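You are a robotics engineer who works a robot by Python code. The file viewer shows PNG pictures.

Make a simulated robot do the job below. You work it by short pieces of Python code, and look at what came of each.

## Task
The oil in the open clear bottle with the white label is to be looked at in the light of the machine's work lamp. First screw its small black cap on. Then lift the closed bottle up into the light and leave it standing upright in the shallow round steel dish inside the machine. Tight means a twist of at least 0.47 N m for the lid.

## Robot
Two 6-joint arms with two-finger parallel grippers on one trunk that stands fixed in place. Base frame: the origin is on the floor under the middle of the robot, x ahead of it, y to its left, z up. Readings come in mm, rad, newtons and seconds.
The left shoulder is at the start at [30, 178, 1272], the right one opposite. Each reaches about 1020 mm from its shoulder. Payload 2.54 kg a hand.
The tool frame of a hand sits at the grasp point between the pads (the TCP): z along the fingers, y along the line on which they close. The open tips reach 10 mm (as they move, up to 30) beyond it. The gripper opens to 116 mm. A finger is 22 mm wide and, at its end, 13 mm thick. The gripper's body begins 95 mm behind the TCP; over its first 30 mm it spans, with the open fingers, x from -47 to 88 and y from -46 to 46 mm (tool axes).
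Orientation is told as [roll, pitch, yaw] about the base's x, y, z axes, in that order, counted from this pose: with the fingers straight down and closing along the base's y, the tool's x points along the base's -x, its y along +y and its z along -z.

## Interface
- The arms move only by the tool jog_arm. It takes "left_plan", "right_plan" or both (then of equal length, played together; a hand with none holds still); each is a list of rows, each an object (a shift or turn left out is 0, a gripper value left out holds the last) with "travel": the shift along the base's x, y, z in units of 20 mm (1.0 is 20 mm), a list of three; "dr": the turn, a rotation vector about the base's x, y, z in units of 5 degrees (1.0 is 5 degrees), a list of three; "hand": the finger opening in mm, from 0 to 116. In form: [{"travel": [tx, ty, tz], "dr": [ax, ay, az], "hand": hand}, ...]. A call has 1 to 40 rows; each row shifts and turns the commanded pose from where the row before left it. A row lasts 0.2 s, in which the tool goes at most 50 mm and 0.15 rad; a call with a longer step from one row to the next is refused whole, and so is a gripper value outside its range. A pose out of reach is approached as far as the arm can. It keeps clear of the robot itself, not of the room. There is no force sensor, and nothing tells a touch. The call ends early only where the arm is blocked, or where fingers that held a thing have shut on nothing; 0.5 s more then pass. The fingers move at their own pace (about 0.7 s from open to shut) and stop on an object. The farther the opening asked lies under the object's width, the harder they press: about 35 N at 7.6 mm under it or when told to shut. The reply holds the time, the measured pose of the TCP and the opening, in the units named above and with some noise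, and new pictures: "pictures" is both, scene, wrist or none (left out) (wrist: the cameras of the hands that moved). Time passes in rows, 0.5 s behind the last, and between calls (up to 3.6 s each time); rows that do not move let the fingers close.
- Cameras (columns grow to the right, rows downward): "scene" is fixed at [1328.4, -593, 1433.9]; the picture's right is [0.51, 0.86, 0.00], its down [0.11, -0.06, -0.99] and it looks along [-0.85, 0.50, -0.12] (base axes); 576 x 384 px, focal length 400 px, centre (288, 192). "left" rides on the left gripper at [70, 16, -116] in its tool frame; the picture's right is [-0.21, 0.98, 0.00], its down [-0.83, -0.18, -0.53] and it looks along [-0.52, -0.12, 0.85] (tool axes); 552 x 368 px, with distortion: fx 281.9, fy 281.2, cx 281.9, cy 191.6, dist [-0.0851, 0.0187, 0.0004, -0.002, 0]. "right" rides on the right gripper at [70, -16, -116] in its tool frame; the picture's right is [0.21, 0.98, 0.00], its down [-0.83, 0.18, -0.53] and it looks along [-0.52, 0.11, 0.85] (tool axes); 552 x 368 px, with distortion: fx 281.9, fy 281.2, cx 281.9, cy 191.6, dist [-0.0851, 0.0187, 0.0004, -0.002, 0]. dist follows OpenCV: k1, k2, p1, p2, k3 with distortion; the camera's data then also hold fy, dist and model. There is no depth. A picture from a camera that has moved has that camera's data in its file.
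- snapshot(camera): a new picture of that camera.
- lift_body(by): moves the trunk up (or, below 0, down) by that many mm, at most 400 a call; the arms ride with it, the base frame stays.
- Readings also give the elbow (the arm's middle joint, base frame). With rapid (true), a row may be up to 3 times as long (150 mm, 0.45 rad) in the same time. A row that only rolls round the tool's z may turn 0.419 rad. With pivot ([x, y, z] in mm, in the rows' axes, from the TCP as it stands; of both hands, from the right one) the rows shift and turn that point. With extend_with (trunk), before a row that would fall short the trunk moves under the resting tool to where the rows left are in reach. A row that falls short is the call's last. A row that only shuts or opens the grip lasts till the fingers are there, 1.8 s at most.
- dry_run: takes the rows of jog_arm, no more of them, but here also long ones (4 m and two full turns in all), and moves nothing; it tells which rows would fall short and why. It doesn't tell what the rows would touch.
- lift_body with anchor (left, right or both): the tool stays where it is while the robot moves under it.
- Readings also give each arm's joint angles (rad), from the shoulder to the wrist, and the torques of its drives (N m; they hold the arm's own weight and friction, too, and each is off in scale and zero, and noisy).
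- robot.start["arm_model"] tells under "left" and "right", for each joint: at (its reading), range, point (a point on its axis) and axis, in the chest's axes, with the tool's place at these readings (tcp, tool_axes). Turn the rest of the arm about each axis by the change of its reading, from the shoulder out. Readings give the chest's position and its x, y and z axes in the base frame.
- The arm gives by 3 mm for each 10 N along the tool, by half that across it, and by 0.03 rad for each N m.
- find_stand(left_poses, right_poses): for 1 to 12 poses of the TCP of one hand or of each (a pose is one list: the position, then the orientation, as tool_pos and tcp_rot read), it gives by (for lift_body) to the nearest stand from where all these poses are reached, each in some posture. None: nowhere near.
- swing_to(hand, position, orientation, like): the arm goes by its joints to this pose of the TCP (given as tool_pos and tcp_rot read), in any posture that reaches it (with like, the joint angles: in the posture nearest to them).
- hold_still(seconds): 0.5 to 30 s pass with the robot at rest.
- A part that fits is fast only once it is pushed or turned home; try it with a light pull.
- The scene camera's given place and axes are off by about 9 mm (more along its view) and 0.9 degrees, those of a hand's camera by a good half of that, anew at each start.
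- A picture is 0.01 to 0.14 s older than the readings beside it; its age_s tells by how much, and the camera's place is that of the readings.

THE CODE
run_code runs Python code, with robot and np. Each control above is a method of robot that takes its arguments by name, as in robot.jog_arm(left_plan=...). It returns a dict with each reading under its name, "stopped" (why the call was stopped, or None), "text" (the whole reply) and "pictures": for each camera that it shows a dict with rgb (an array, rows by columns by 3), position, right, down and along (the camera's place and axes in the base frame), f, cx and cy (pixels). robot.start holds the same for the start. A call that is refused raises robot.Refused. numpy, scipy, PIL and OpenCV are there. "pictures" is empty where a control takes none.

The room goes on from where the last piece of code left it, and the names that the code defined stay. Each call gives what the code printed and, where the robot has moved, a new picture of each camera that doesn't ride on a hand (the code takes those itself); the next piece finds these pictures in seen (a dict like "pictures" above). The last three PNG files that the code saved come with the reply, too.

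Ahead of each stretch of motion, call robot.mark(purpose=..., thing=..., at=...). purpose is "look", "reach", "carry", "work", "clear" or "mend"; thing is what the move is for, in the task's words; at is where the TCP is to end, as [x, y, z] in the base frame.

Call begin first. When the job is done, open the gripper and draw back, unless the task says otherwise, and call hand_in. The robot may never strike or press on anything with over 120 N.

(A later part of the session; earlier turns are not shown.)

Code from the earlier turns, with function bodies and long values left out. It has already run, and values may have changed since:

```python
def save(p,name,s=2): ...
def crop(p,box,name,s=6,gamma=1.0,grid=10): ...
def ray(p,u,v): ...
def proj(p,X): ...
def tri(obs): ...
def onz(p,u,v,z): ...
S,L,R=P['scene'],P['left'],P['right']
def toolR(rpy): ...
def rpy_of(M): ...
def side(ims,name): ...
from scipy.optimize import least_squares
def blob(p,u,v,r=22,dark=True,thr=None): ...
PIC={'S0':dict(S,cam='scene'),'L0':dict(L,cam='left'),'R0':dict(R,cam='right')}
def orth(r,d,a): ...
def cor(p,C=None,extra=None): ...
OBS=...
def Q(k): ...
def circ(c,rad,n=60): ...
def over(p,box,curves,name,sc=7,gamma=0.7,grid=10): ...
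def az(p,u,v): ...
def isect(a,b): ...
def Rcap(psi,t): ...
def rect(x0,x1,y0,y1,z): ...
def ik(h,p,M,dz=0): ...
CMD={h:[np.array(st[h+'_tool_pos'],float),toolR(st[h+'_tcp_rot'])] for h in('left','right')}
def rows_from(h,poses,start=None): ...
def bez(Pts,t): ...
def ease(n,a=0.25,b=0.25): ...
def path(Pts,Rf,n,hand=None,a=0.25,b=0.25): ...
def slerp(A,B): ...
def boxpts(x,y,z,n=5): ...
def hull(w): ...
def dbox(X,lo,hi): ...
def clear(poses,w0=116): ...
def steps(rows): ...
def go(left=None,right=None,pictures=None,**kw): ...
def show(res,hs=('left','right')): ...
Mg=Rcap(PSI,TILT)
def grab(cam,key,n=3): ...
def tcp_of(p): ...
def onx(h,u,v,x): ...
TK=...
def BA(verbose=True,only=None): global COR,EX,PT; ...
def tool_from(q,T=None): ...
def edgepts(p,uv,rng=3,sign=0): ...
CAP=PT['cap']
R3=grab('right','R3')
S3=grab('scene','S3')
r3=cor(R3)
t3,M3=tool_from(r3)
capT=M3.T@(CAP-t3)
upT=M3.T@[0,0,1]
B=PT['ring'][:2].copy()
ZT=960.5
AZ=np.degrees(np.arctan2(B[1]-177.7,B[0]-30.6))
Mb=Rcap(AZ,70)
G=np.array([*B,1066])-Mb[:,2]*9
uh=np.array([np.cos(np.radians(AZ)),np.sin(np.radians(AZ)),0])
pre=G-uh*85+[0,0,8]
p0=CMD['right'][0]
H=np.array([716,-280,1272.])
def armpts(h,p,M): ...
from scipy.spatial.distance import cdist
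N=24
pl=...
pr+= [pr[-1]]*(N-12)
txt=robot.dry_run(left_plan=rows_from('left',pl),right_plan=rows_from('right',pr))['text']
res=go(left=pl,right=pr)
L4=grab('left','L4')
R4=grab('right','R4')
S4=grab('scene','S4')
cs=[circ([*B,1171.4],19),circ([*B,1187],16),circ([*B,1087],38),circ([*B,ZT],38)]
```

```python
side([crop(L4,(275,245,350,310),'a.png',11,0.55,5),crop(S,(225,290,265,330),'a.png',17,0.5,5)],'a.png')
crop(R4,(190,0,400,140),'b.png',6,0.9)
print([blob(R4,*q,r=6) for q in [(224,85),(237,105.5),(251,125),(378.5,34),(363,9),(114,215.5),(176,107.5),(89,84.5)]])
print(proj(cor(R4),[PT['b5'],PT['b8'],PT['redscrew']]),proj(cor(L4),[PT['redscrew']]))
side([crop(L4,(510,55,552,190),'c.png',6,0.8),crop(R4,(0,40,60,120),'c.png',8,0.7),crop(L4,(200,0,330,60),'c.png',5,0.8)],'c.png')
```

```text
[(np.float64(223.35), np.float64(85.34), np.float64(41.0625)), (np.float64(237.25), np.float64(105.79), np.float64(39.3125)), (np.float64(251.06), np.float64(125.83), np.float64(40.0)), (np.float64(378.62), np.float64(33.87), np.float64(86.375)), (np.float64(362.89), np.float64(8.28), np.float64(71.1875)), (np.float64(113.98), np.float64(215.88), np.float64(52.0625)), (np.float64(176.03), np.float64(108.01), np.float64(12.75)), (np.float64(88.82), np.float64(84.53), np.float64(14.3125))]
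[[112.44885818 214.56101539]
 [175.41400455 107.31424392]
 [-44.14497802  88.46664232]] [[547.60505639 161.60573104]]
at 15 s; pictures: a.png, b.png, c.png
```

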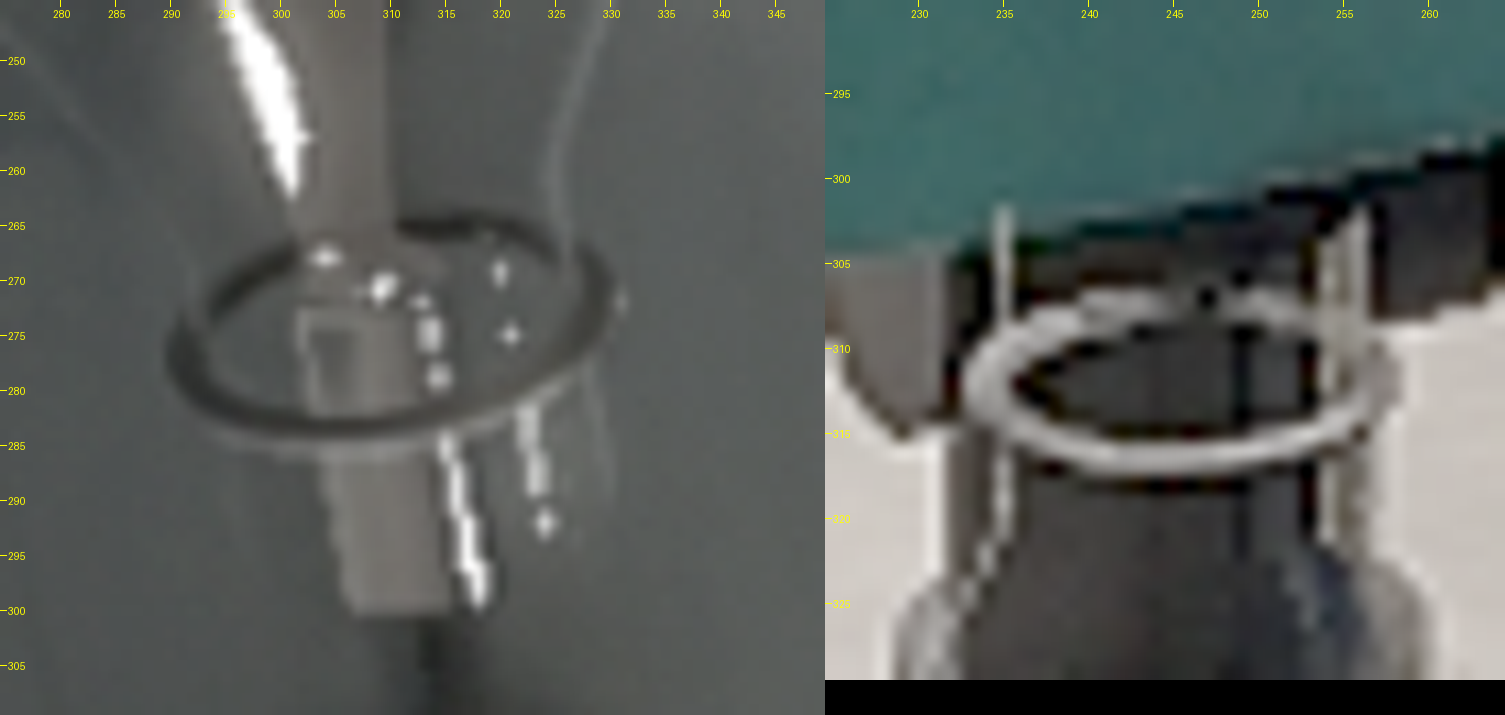

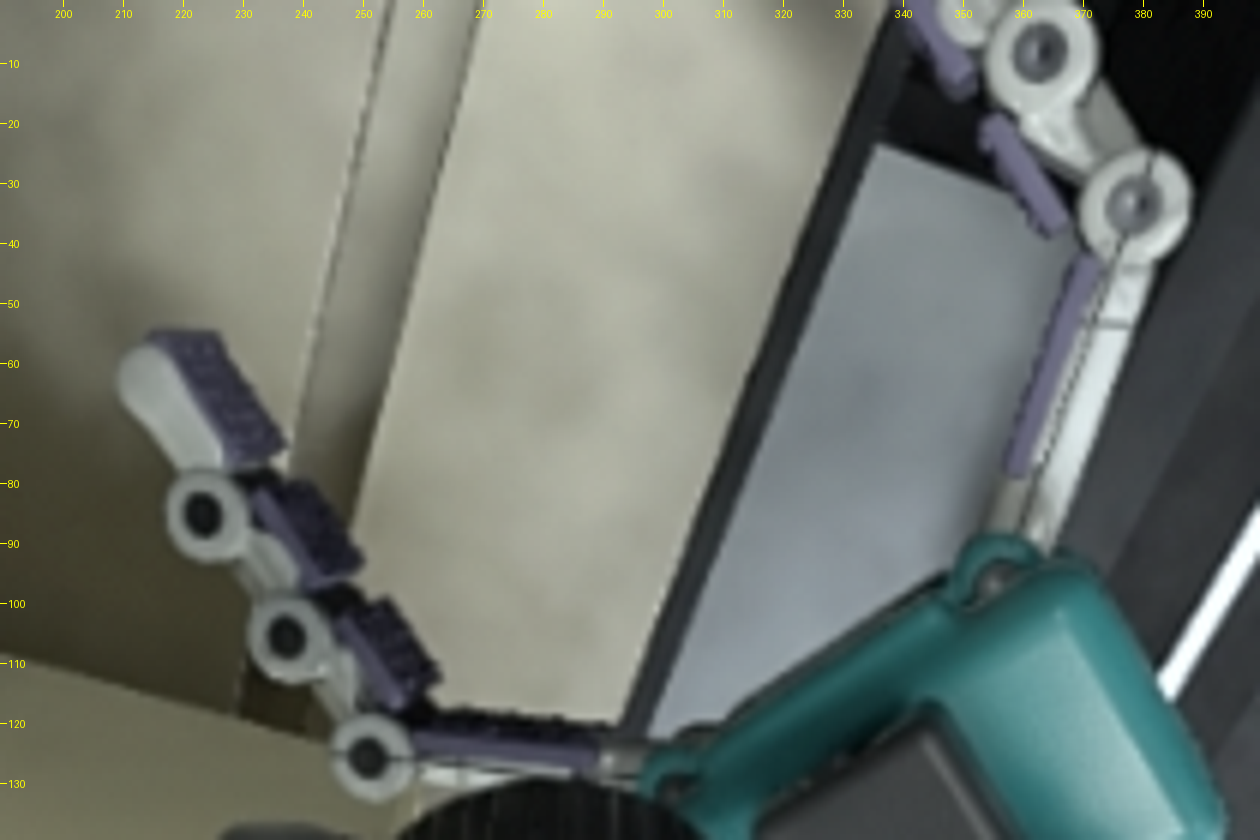

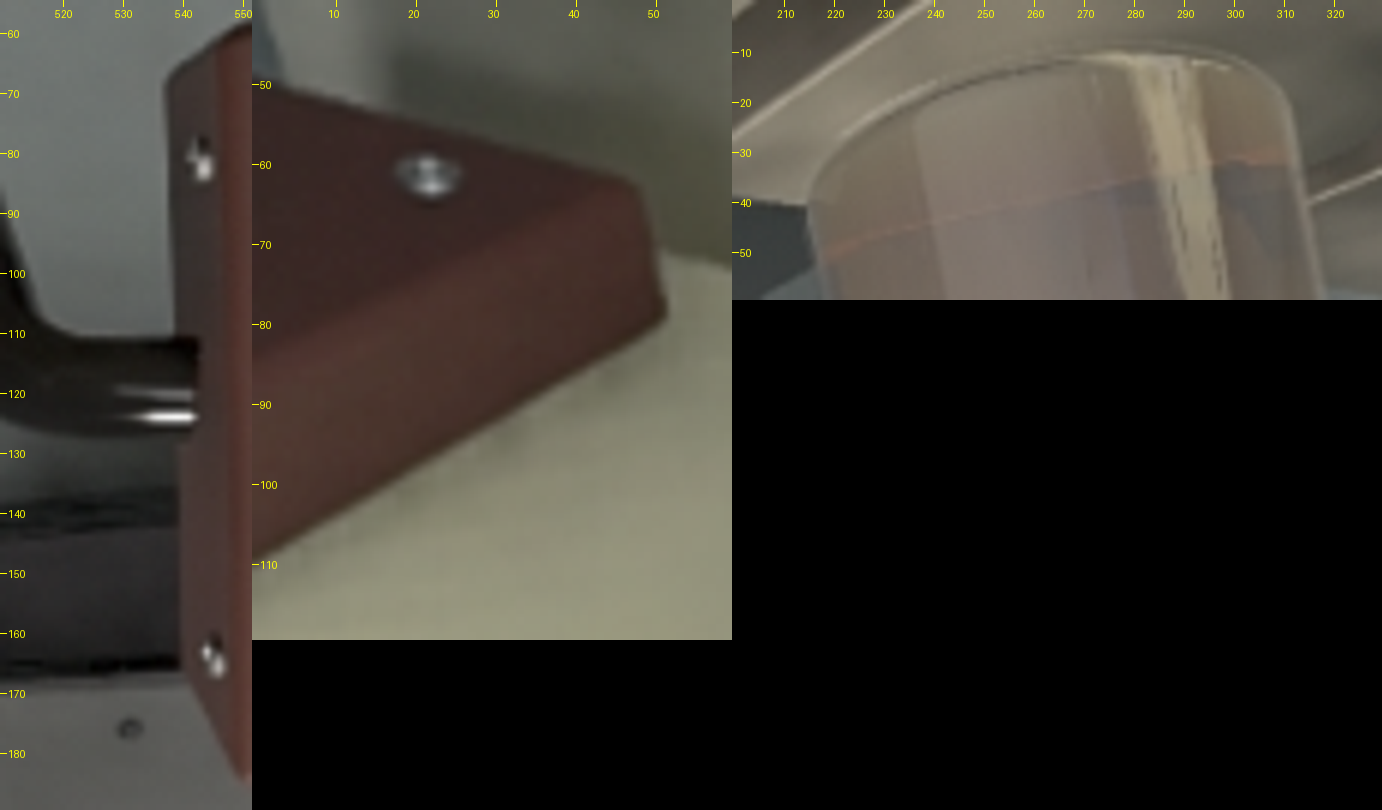

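```python
OBS['ring']['L4']=(310.3,274.2);OBS['ring']['S0']=(245.5,311.9);OBS['redscrew']['L4']=(545,163.7);OBS['rs2']={'L4':(543,81),'R4':(21.6,61.3)}
OBS['b5']['R4']=(113.98,215.88);OBS['b8']['R4']=(176.03,108.01)
TK+=[('R4',(223.35,85.34),'L4',[-12,70.6,-16.4],.5),('R4',(237.25,105.79),'L4',[-12,71.3,-40.4],.5),('R4',(251.06,125.83),'L4',[-12,72,-64.5],.5),
('R4',(378.6,33.3),'L4',[-12,-72,-64.5],.6),('R4',(362.9,8.2),'L4',[-12,-71.3,-40.4],.6),
('S0',(295.7,330.3),'L4',[-12,70.6,-16.4],.5),('S0',(297,320),'L4',[-12,71.3,-40.4],.5),('S0',(217.5,327.3),'L4',[-12,-70.6,-16.4],.5),('S0',(220.3,317.3),'L4',[-12,-71.3,-40.4],.5)]
BA(only=['cap','ring','b1','b5','tc'])
l4=Q('L4');tl,Ml=tool_from(l4);print(tl,Ml.T@(PT['ring']-tl))
B=PT['ring'][:2].copy(); zr=PT['ring'][2]; ZT=PT['cap'][2]-15.5
cs=[circ([*B,zr],19),circ([*B,zr+16.5],16),circ([*B,1090],38),circ([*B,ZT],33)]
side([over(l4,(200,0,360,320),cs,'a.png',3,0.7,20),over(l4,(275,245,350,310),cs,'a.png',8,0.55,5),over(Q('S0'),(225,290,265,330),cs,'a.png',12,0.5,5)],'a.png')
```

```text
known S0 L0 [-1.5 -0.5]
 known S0 R0 [-2.   0.3]
 known S0 R1 [0.2 0.7]
 known S0 R1 [ 0.5 -0. ]
 known R4 L4 [-0.  -0.1]
 known R4 L4 [-0.  -0.1]
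 known R4 L4 [-0.2 -0. ]
 known R4 L4 [0.1 0.3]
 known R4 L4 [-0.1 -0.2]
 known S0 L4 [ 0.1 -0.1]
 known S0 L4 [-0.1  0.1]
 known S0 L4 [-0.  -0.2]
 known S0 L4 [-0.3 -0.1]
scene [  3.8   2.1 -13.4] [-0.67 -0.26 -0.58] sd [2.5 2.6 1.9] [0.17 0.17 0.12]
left [-0.4 -4.3 -8.6] [ 0.1  -0.15 -0.47] sd [0.5 0.7 1. ] [0.15 0.14 0.05]
right [ 0.7 -2.6  3.9] [-0.01  0.04 -0.08] sd [0.4 0.6 0.9] [0.13 0.14 0.04]
L0 [ 0.4  0.3 -0.2] [-0.03 -0.01 -0.02]
R0 [0.4 0.3 0.4] [-0.04  0.02  0.04]
R1 [ 1.4  0.1 -1.5] [ 0.01  0.04 -0.01]
L4 [ 0.1 -1.  -0.7] [0.04 0.03 0.07]
R4 [-0.3 -0.3 -0.2] [ 0.04 -0.01  0.01]
cap [ 709.5 -195.   977. ] [0.9 1.  1.2]
b1 [ 734.5 -154.3 1012. ] [0.9 1.  1.2]
b5 [ 830.9 -154.5 1212.7] [0.8 1.  1. ]
tc [ 671.6 -396.8  962.9] [2.1 1.5 3.6]
ring [ 816.8 -362.3 1173.7] [1.1 1.  1.1]
[ 741.11885988 -309.55280274 1078.26626961] [-121.32604179   -0.49632821   53.94485804]
at 15 s; pictures: a.png
```

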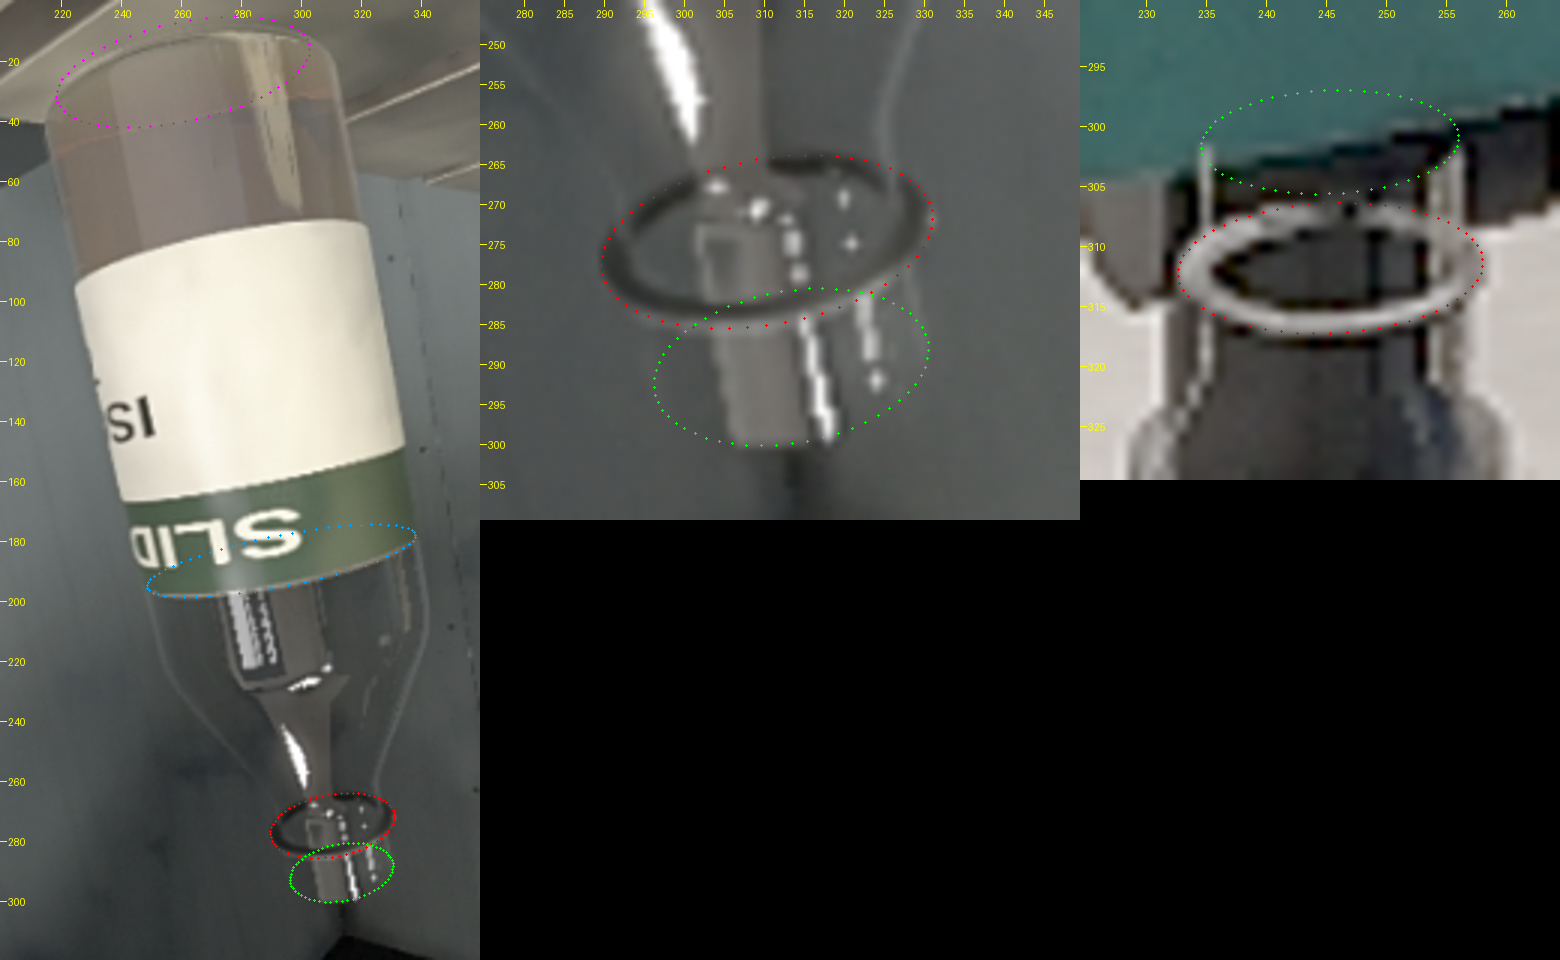

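```python
G=np.array([*B,1066])-Mb[:,2]*9; p0=CMD['left'][0]; p1=p0+G-tl
pl=path([p0,p1],lambda u:Mb,6,hand=lambda u:116 if u<0.8 else 96,a=0.3,b=0.5)+[(p1,Mb,96),(p1,Mb,69.5)]
txt=robot.dry_run(left_plan=rows_from('left',pl))['text']; assert 'every row' in txt,txt
robot.mark(purpose='reach',thing='open clear bottle with the white label',at=[float(v) for v in p1])
res=go(left=pl); show(res)
L5=grab('left','L5');PIC.pop('L5');S5=grab('scene','S5');PIC.pop('S5')
over(cor(L5),(0,0,552,368),cs,'a.png',2,0.7,20);over(cor(S5),(200,280,310,384),cs,'b.png',7,0.6)
```

```text
t 17.1 stopped None chest [5.7, -3.1, 1271.3]
left [809.9, -356.7, 1070.5] err [-0.6  0.3  2.6] roterr [-0.0002 -0.0014  0.0001] w 76.6 
  q [-0.602, 1.356, 0.0, 2.19, -0.009, 0.344, 0.009] tau [3.83, -35.83, -0.22, -15.42, 0.17, -1.18, -0.33]
right [715.2, -280.4, 1273.7] err [-0.8 -0.4  1.7] roterr [ 0.0024  0.0012 -0.0009] w 36.9 
  q [0.206, 0.876, 0.0, 1.508, 0.168, 1.618, -1.859] tau [-1.45, -41.57, 0.14, -18.35, 0.27, 0.04, 0.2]
at 17 s; pictures: scene, a.png, b.png
```

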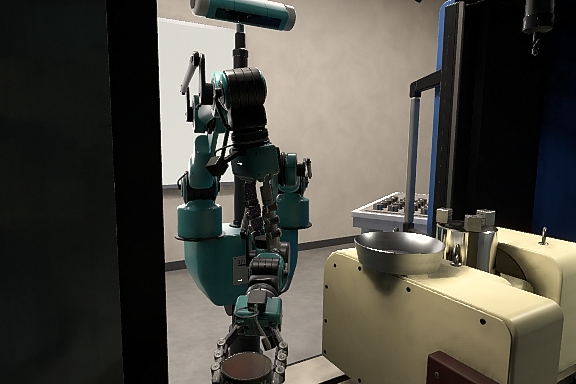

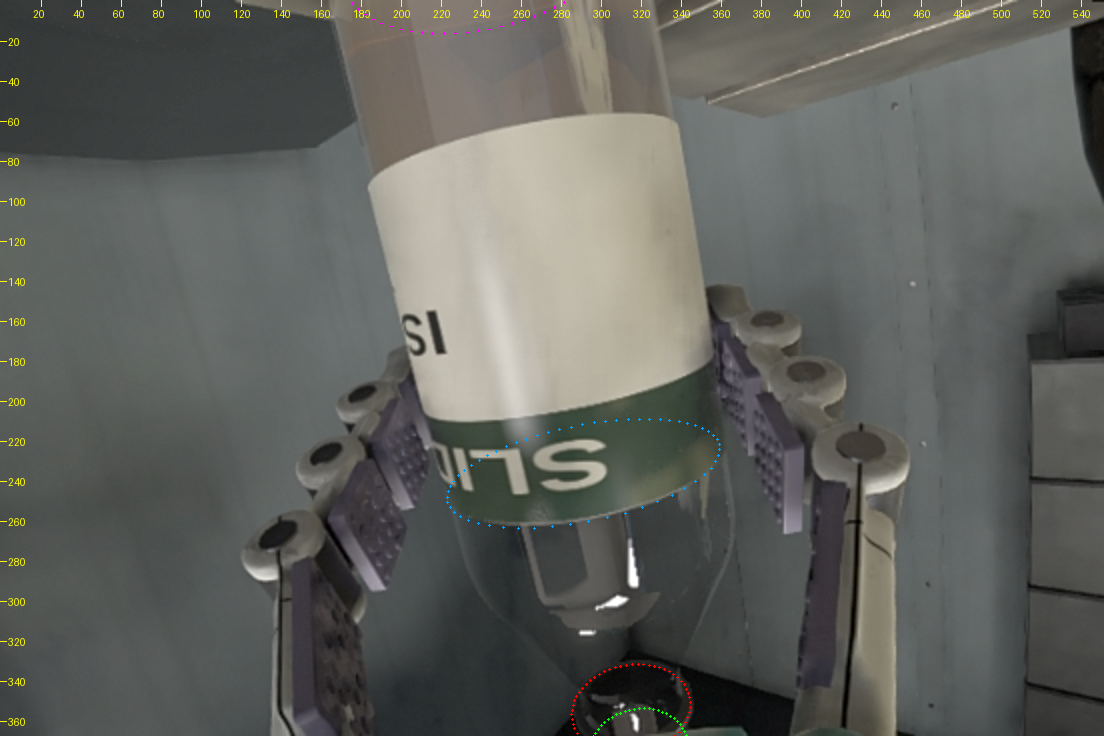

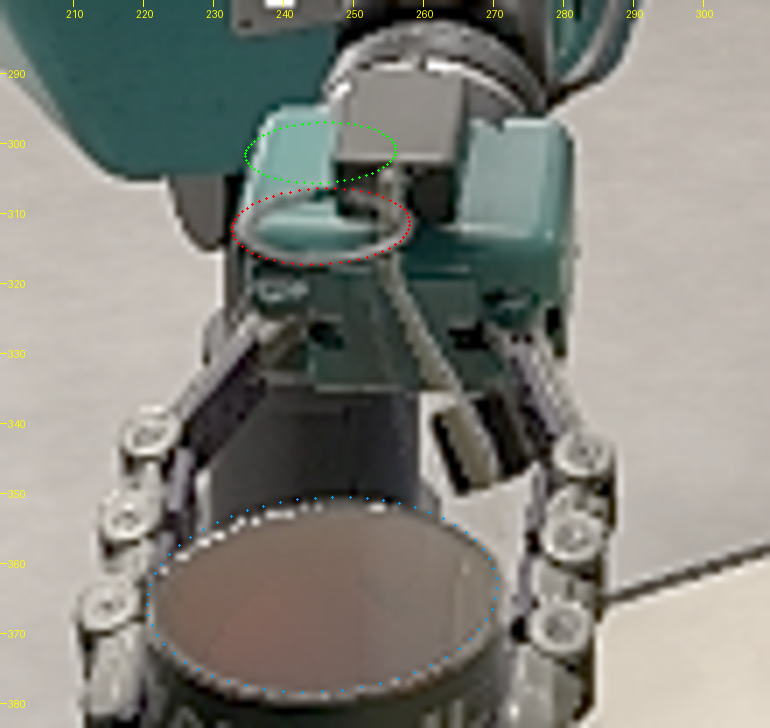

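```python
t5,M5=tool_from(cor(L5)); ringL=M5.T@(PT['ring']-t5); upL=M5.T@[0,0,1]; print(t5,ringL,upL)
B2=np.array([719.,-276.]); AZ2=np.degrees(np.arctan2(B2[1]-177.7,B2[0]-30.6)); Mb2=Rcap(AZ2,70)
p0=CMD['left'][0]; p1=p0+[*(B2-B),0.3]
pl=path([p0,p0+[0,0,20],p1+[0,0,20],p1],slerp(Mb,Mb2),14,a=0.45,b=0.5)
print(np.array([q[0] for q in pl]).round(1))
txt=robot.dry_run(left_plan=rows_from('left',pl))['text']; assert 'every row' in txt,txt
robot.mark(purpose='carry',thing='open clear bottle with the white label',at=[float(v) for v in p1])
res=go(left=pl); show(res)
L6=grab('left','L6');R6=grab('right','R6');S6=grab('scene','S6');PIC.pop('S6')
t6,M6=tool_from(cor(L6)); rg=t6+M6@ringL; print(rg,M6@upL)
cs=[circ(rg,19),circ(rg+[0,0,16.5],16),circ(rg-[0,0,83.7],38)]
over(cor(L6),(0,0,552,368),cs,'a.png',2,0.7,20);over(cor(S6),(220,220,320,370),cs,'b.png',7,0.6);over(cor(R6),(200,50,370,220),cs,'c.png',6,0.7)
```

```text
[ 810.24770733 -356.86711429 1068.55415393] [-101.73556393   -0.69837485  -28.04171069] [-9.39501936e-01  4.80999182e-04 -3.42543254e-01]
[[ 810.3 -356.9 1069.4]
 [ 808.2 -355.  1072.8]
 [ 803.2 -350.6 1076.3]
 [ 795.6 -343.9 1079.1]
 [ 785.6 -335.1 1081.2]
 [ 773.2 -324.2 1082.6]
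 [ 759.1 -311.7 1083. ]
 [ 745.9 -300.1 1082.4]
 [ 734.8 -290.3 1080.9]
 [ 725.8 -282.3 1078.8]
 [ 719.  -276.3 1076. ]
 [ 714.6 -272.4 1072.8]
 [ 712.8 -270.9 1069.5]
 [ 712.6 -270.8 1068.2]]
t 20.3 stopped None chest [5.7, -2.7, 1270.5]
left [711.8, -271.6, 1070.2] err [-0.8 -0.8  2. ] roterr [ 0.001  -0.0022 -0.0026] w 76.6 
  q [-0.585, 1.084, 0.0, 2.599, -0.007, 0.342, 0.003] tau [2.67, -31.64, -0.45, -13.12, 0.28, -2.15, -0.27]
right [715.3, -280.2, 1274.0] err [-0.7 -0.2  2. ] roterr [ 0.0022  0.0032 -0.0005] w 36.9 
  q [0.206, 0.874, 0.0, 1.508, 0.168, 1.618, -1.859] tau [-1.23, -42.61, 0.06, -18.14, 0.26, 0.05, 0.2]
[ 717.92674717 -275.92781384 1174.57242405] [-3.01510618e-03  3.63227515e-05  9.99995454e-01]
at 20 s; pictures: scene, a.png, b.png, c.png
```

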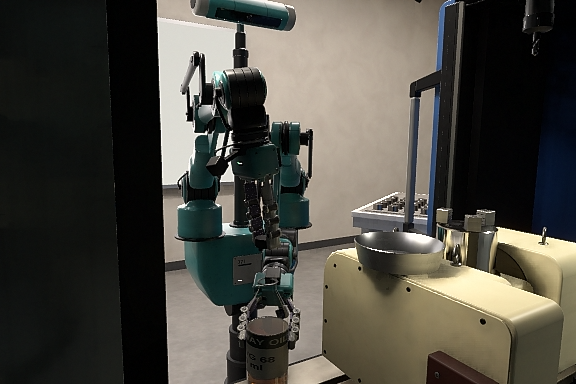

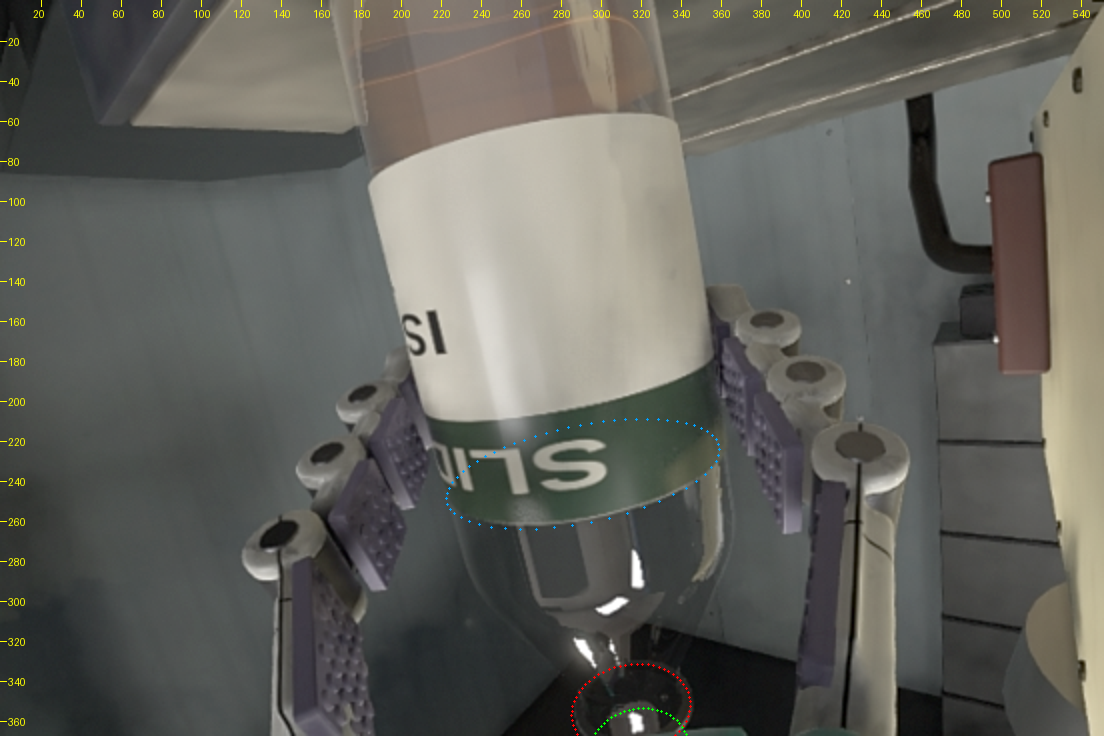

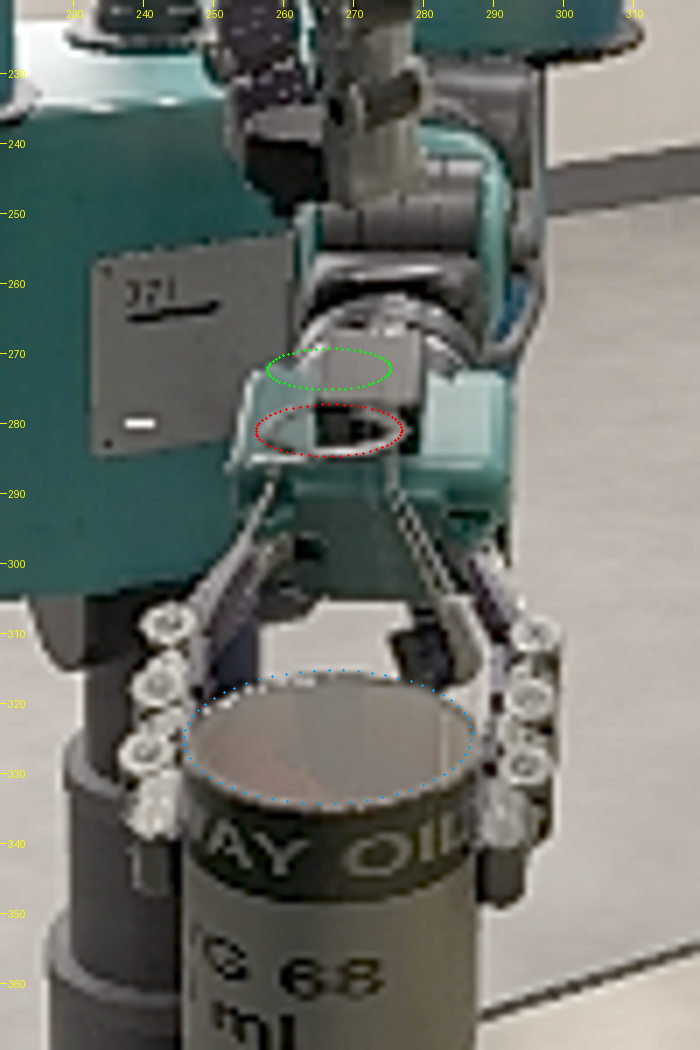

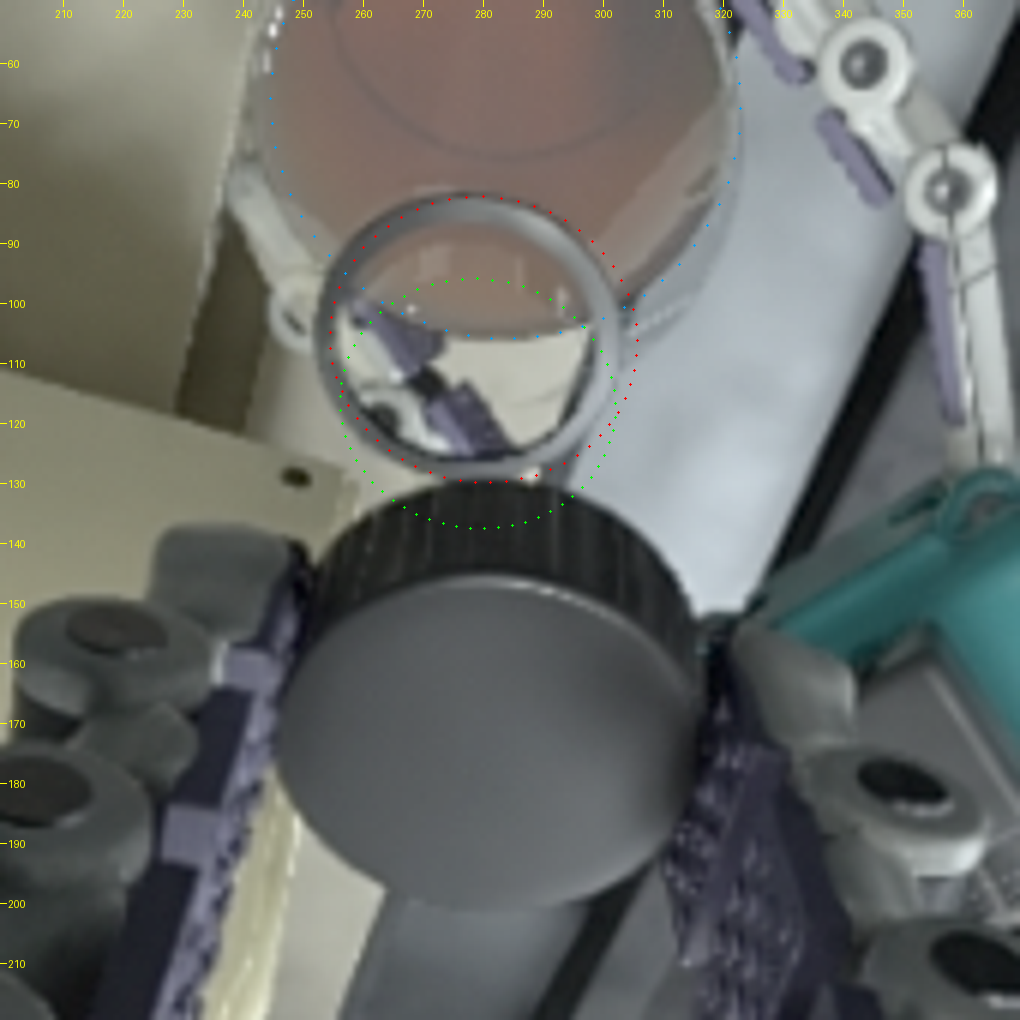

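```python
r6=cor(R6); s6=cor(S6)
def fitcirc(q,uvs,z,r=None):
    W=np.array([onz2(q,*e,z) for e in uvs])
    f=least_squares(lambda x:np.linalg.norm(W[:,:2]-x[:2],axis=1)-(r or x[2]),[*W[:,:2].mean(0),18],loss='soft_l1',f_scale=0.2); return f.x.round(2),f.fun.std().round(2)
def onz2(p,u,v,z):
    o,d=ray(p,u,v); return o+d*(z-o[2])/d[2]
ringuv=[(278,81.3),(252.3,104),(303.2,106),(278,129.4),(259.5,88),(296.3,88.3),(260,122.5),(296,122.5)]
for z in(1172,1174,1176): 
    x,e=fitcirc(r6,ringuv,z); print(z,x,e,proj(s6,[*x[:2],z]))
tr,Mr=tool_from(r6); cp=tr+Mr@capT; print('cap',cp,Mr@upT)
x,_=fitcirc(r6,ringuv,1174); rg=np.array([*x[:2],1174])
cs=[circ(rg,x[2]),circ(cp,18.7),circ(cp-[0,0,15.5],18.7)]
side([over(r6,(230,70,330,210),cs,'a.png',7,0.7),over(s6,(245,225,290,295),cs,'a.png',14,0.5,5)],'a.png')
```

```text
1172 [ 719.58 -274.78   19.33] 0.22 [[267.50022021 282.45936281]]
1174 [ 719.76 -275.71   19.13] 0.22 [[267.09404853 281.52369689]]
1176 [ 719.94 -276.64   18.94] 0.21 [[266.68688564 280.58574762]]
cap [ 714.07110851 -276.13761775 1253.75444131] [ 3.36637362e-04 -3.11582907e-03  9.99995089e-01]
at 20 s; pictures: a.png
```

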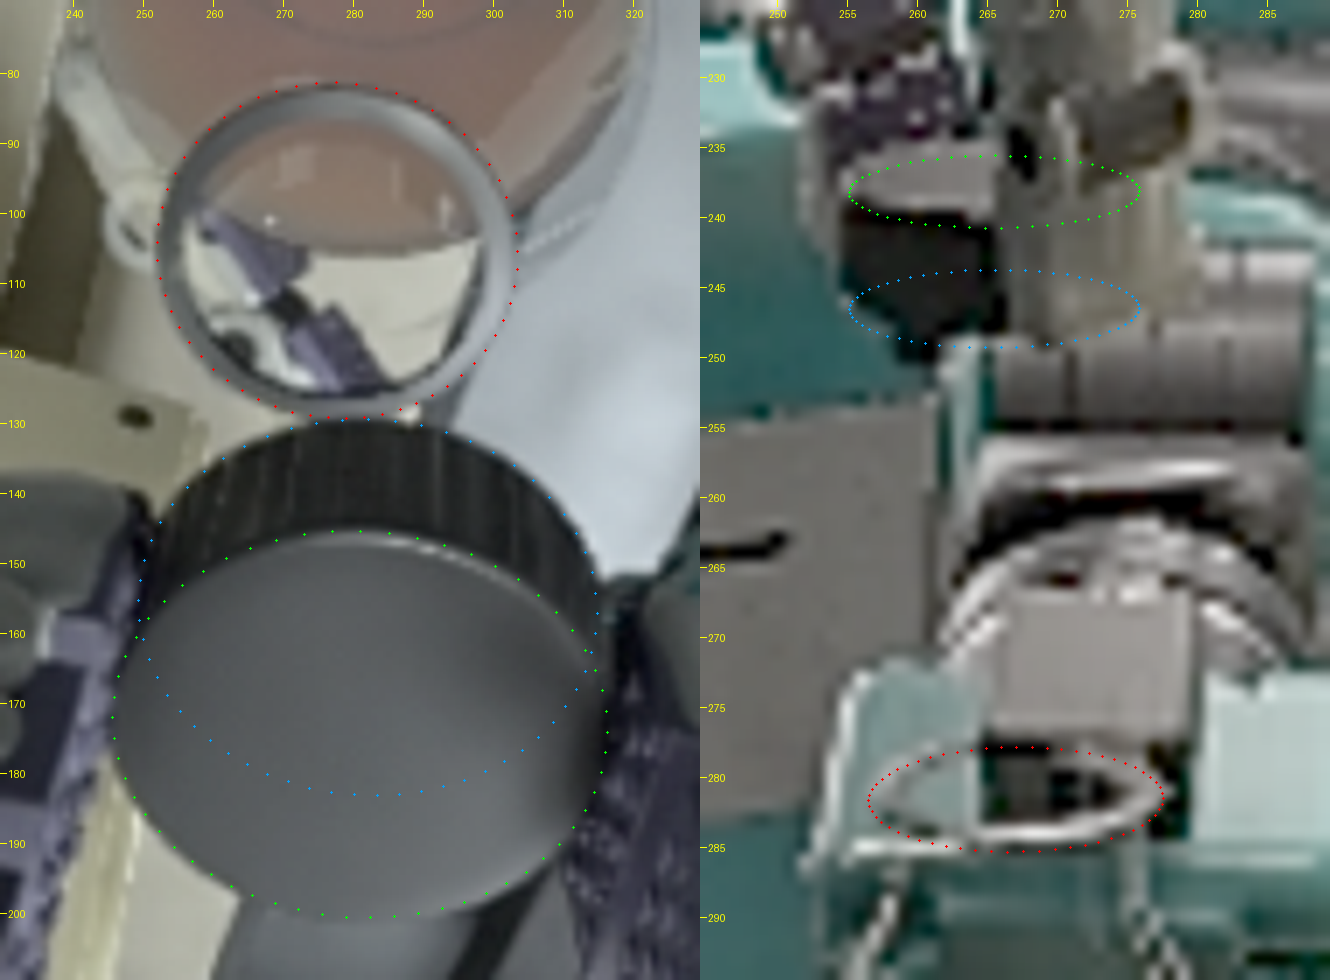

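```python
p0=CMD['right'][0]; d=np.array([rg[0],rg[1],1209])-cp; pL=CMD['left'][0]
pr=path([p0,p0+d*[1,1,0.4],p0+d],lambda u:Mg,5,a=0.3,b=0.6); pl=path([pL,pL-[0,0,1.3]],lambda u:Mb2,5)
robot.mark(purpose='carry',thing='small black cap',at=[float(v) for v in p0+d-[0,0,14]])
res=go(left=pl,right=pr); show(res)
def look(tag,n=3):
    Rr=grab('right','x',n);Ss=grab('scene','x',n);Ll=grab('left','x',n);PIC.pop('x'); VIEW[tag]=(Rr,Ss,Ll); return cor(Rr),cor(Ss),cor(Ll)
VIEW={}
r7,s7,l7=look(7); tr,Mr=tool_from(r7); cp=tr+Mr@capT; tl,Ml=tool_from(l7); print(cp,tl+Ml@ringL)
rg[2]=1173.3
def capview(r,s,l):
    cs=[circ(rg,19.1),circ(cp,18.7),circ(cp-[0,0,15.5],18.7)]
    side([over(r,(230,90,330,210),cs,'a.png',7,0.7),over(s,(245,245,290,295),cs,'a.png',16,0.5,5)],'a.png')
    over(l,(250,290,390,368),cs,'b.png',8,0.5)
capview(r7,s7,l7)
```

```text
t 21.7 stopped None chest [5.5, -2.6, 1270.5]
left [712.3, -269.9, 1071.2] err [-0.3  0.9  4.3] roterr [-0.0007 -0.0035 -0.0025] w 76.6 
  q [-0.585, 1.086, 0.0, 2.601, -0.007, 0.342, 0.003] tau [1.48, -30.62, -0.59, -12.65, 0.18, -1.9, -0.25]
right [718.5, -279.5, 1230.3] err [-3.2  0.1  3.1] roterr [ 0.0022  0.0032 -0.0005] w 36.9 
  q [0.202, 0.894, 0.0, 1.627, 0.168, 1.618, -1.855] tau [-0.99, -42.74, 0.13, -17.83, 0.24, 0.06, 0.18]
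[ 718.46758479 -275.38354136 1210.42036974] [ 717.40880332 -276.8510651  1174.92736839]
at 22 s; pictures: scene, a.png, b.png
```

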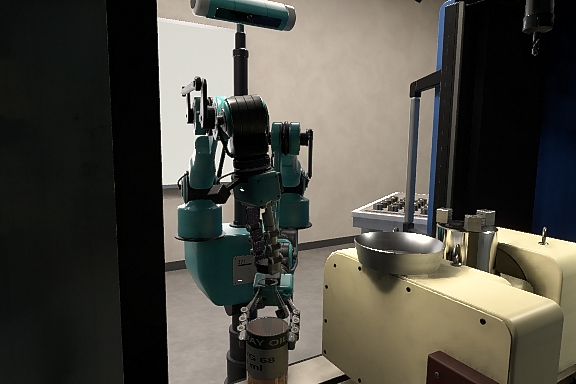

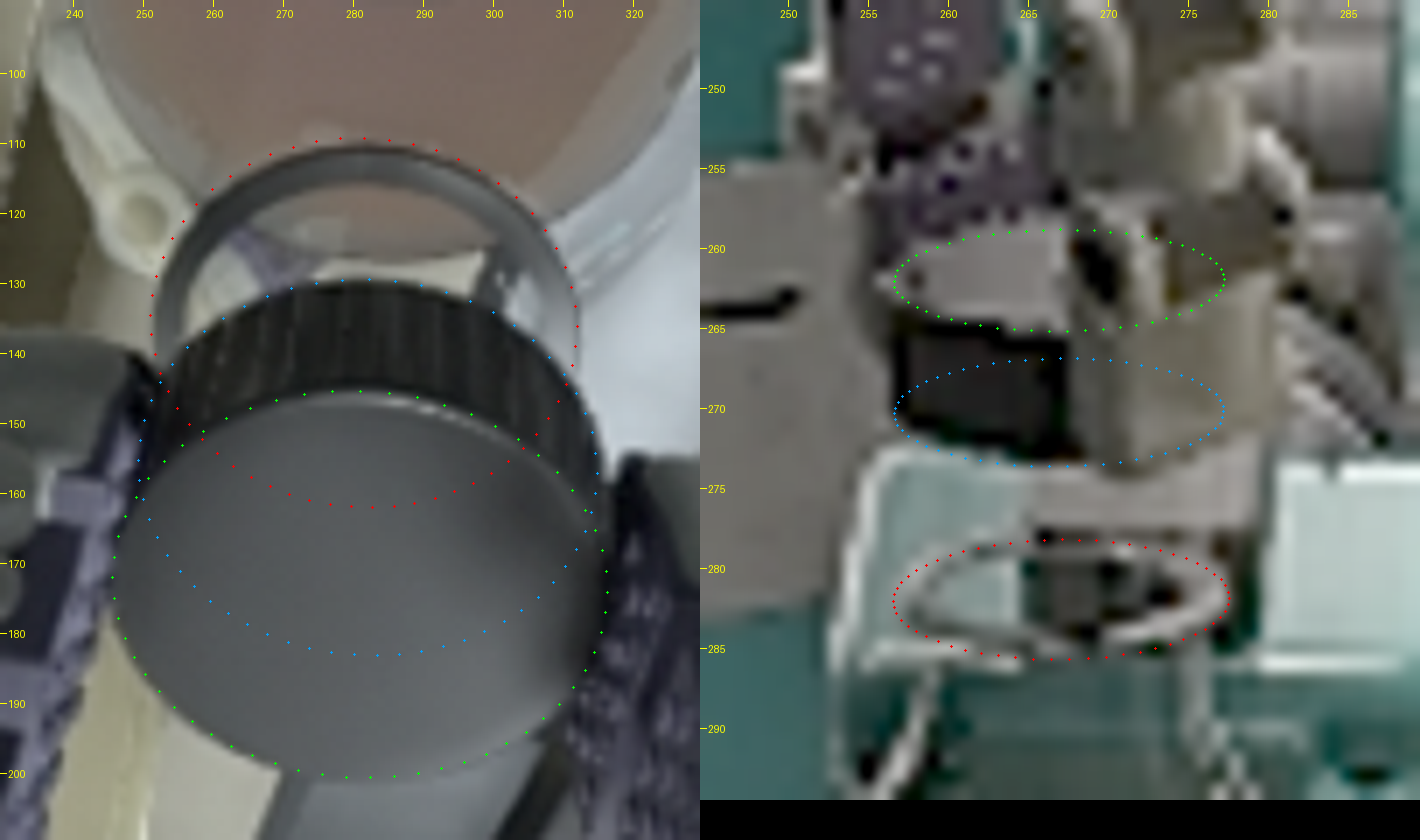

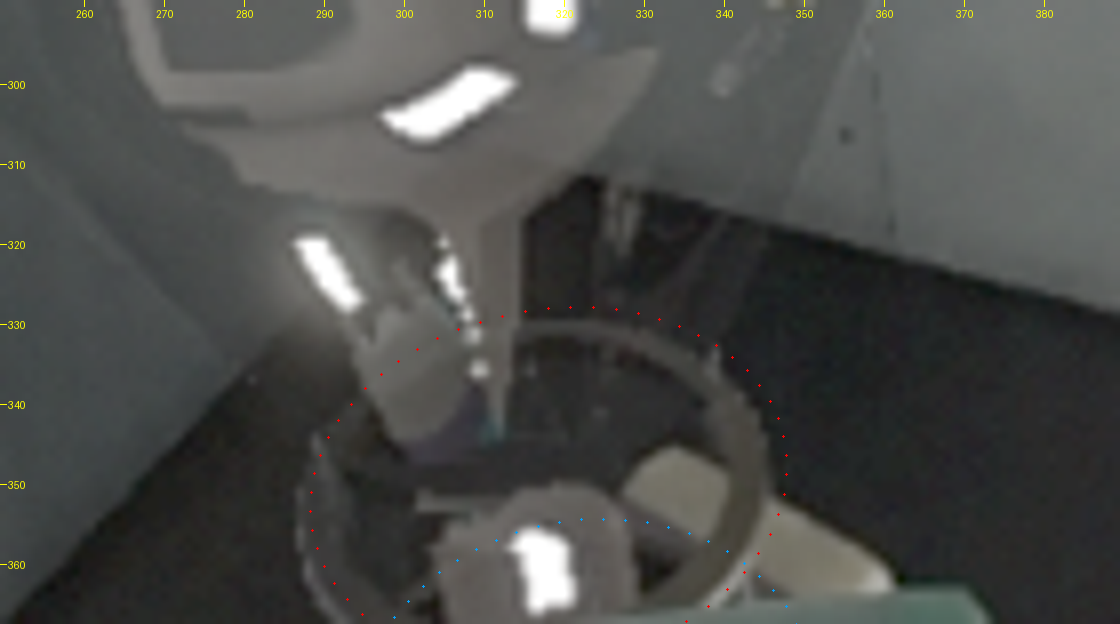

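```python
p0=CMD['right'][0]; d=np.array([1.1,0.1,-13.5])
pr=path([p0,p0+d*[1,1,0.2],p0+d],lambda u:Mg,5,a=0.2,b=0.6)
res=go(right=pr); show(res)
r8,s8,l8=look(8); tr,Mr=tool_from(r8); cp=tr+Mr@capT; tl,Ml=tool_from(l8); print(cp,tl+Ml@ringL)
rg=np.array([719.6,-275.2,1173.3]); capview(r8,s8,l8)
```

```text
t 22.8 stopped None chest [5.4, -2.6, 1270.5]
left [712.5, -269.9, 1071.2] err [-0.1  0.9  4.3] roterr [-0.0004 -0.0037  0.0024] w 76.6 
  q [-0.585, 1.086, 0.0, 2.599, -0.005, 0.342, 0.003] tau [0.71, -30.86, -0.13, -12.65, 0.12, -1.9, -0.19]
right [721.8, -279.6, 1216.5] err [-1.  -0.1  2.8] roterr [ 0.0022  0.0032 -0.0005] w 36.9 
  q [0.202, 0.906, 0.0, 1.656, 0.168, 1.618, -1.855] tau [-0.76, -42.09, 0.07, -17.89, 0.24, -0.07, 0.15]
[ 720.06113154 -275.68205577 1196.10319541] [ 717.58662561 -276.93774092 1174.97227512]
at 23 s; pictures: scene, a.png, b.png
```

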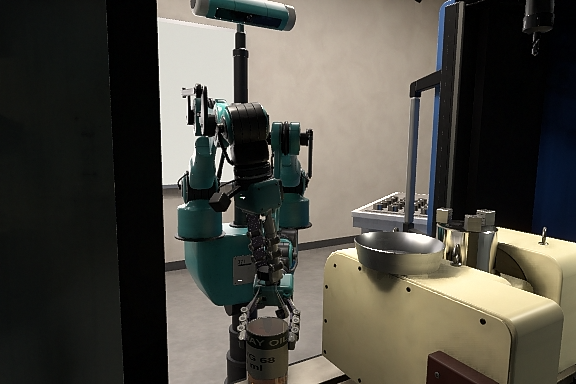

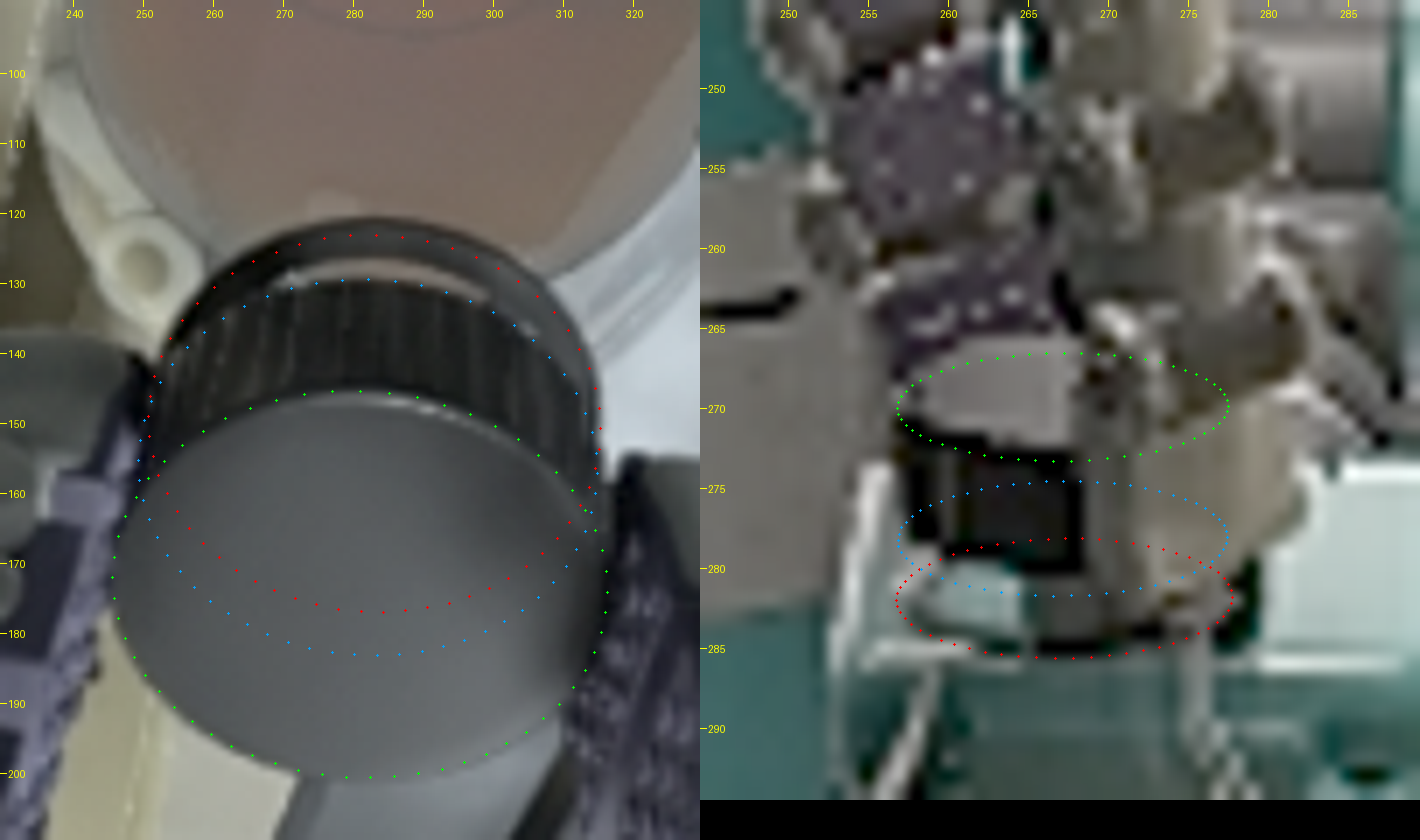

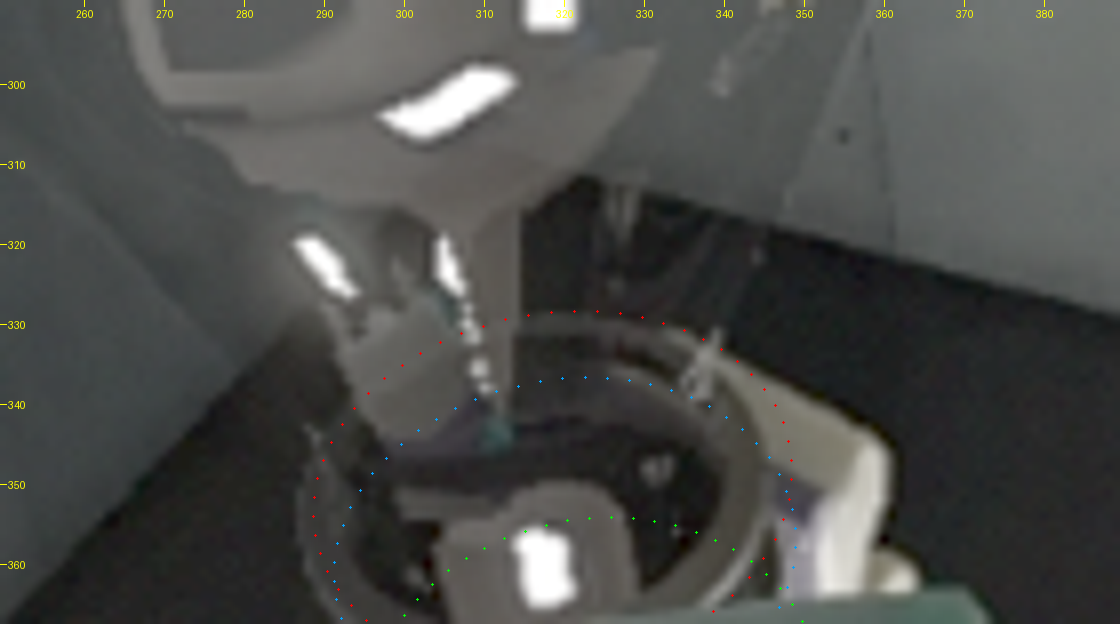

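```python
p0=CMD['right'][0]; d=np.array([-0.2,-0.2,-4])
res=go(right=path([p0,p0+d],lambda u:Mg,2)); show(res)
r9,s9,l9=look(9); tr,Mr=tool_from(r9); cp=tr+Mr@capT; tl,Ml=tool_from(l9); print(cp,tl+Ml@ringL)
capview(r9,s9,l9)
```

```text
t 23.5 stopped None chest [5.6, -0.8, 1270.3]
left [712.4, -269.9, 1071.2] err [-0.2  0.9  4.3] roterr [ 0.0005 -0.003   0.0004] w 76.6 
  q [-0.585, 1.087, 0.0, 2.599, -0.007, 0.342, 0.005] tau [1.01, -30.97, -0.36, -12.6, 0.26, -1.61, -0.2]
right [721.7, -279.9, 1215.3] err [-0.9 -0.2  5.6] roterr [ 0.0031  0.0042 -0.0004] w 36.9 
  q [0.202, 0.911, 0.0, 1.66, 0.169, 1.62, -1.855] tau [-0.39, -38.65, 0.14, -14.65, -0.12, -0.52, 0.14]
[ 718.36779488 -274.25429553 1195.15763704] [ 717.38636099 -276.94949934 1174.9168413 ]
at 23 s; pictures: scene, a.png, b.png
```

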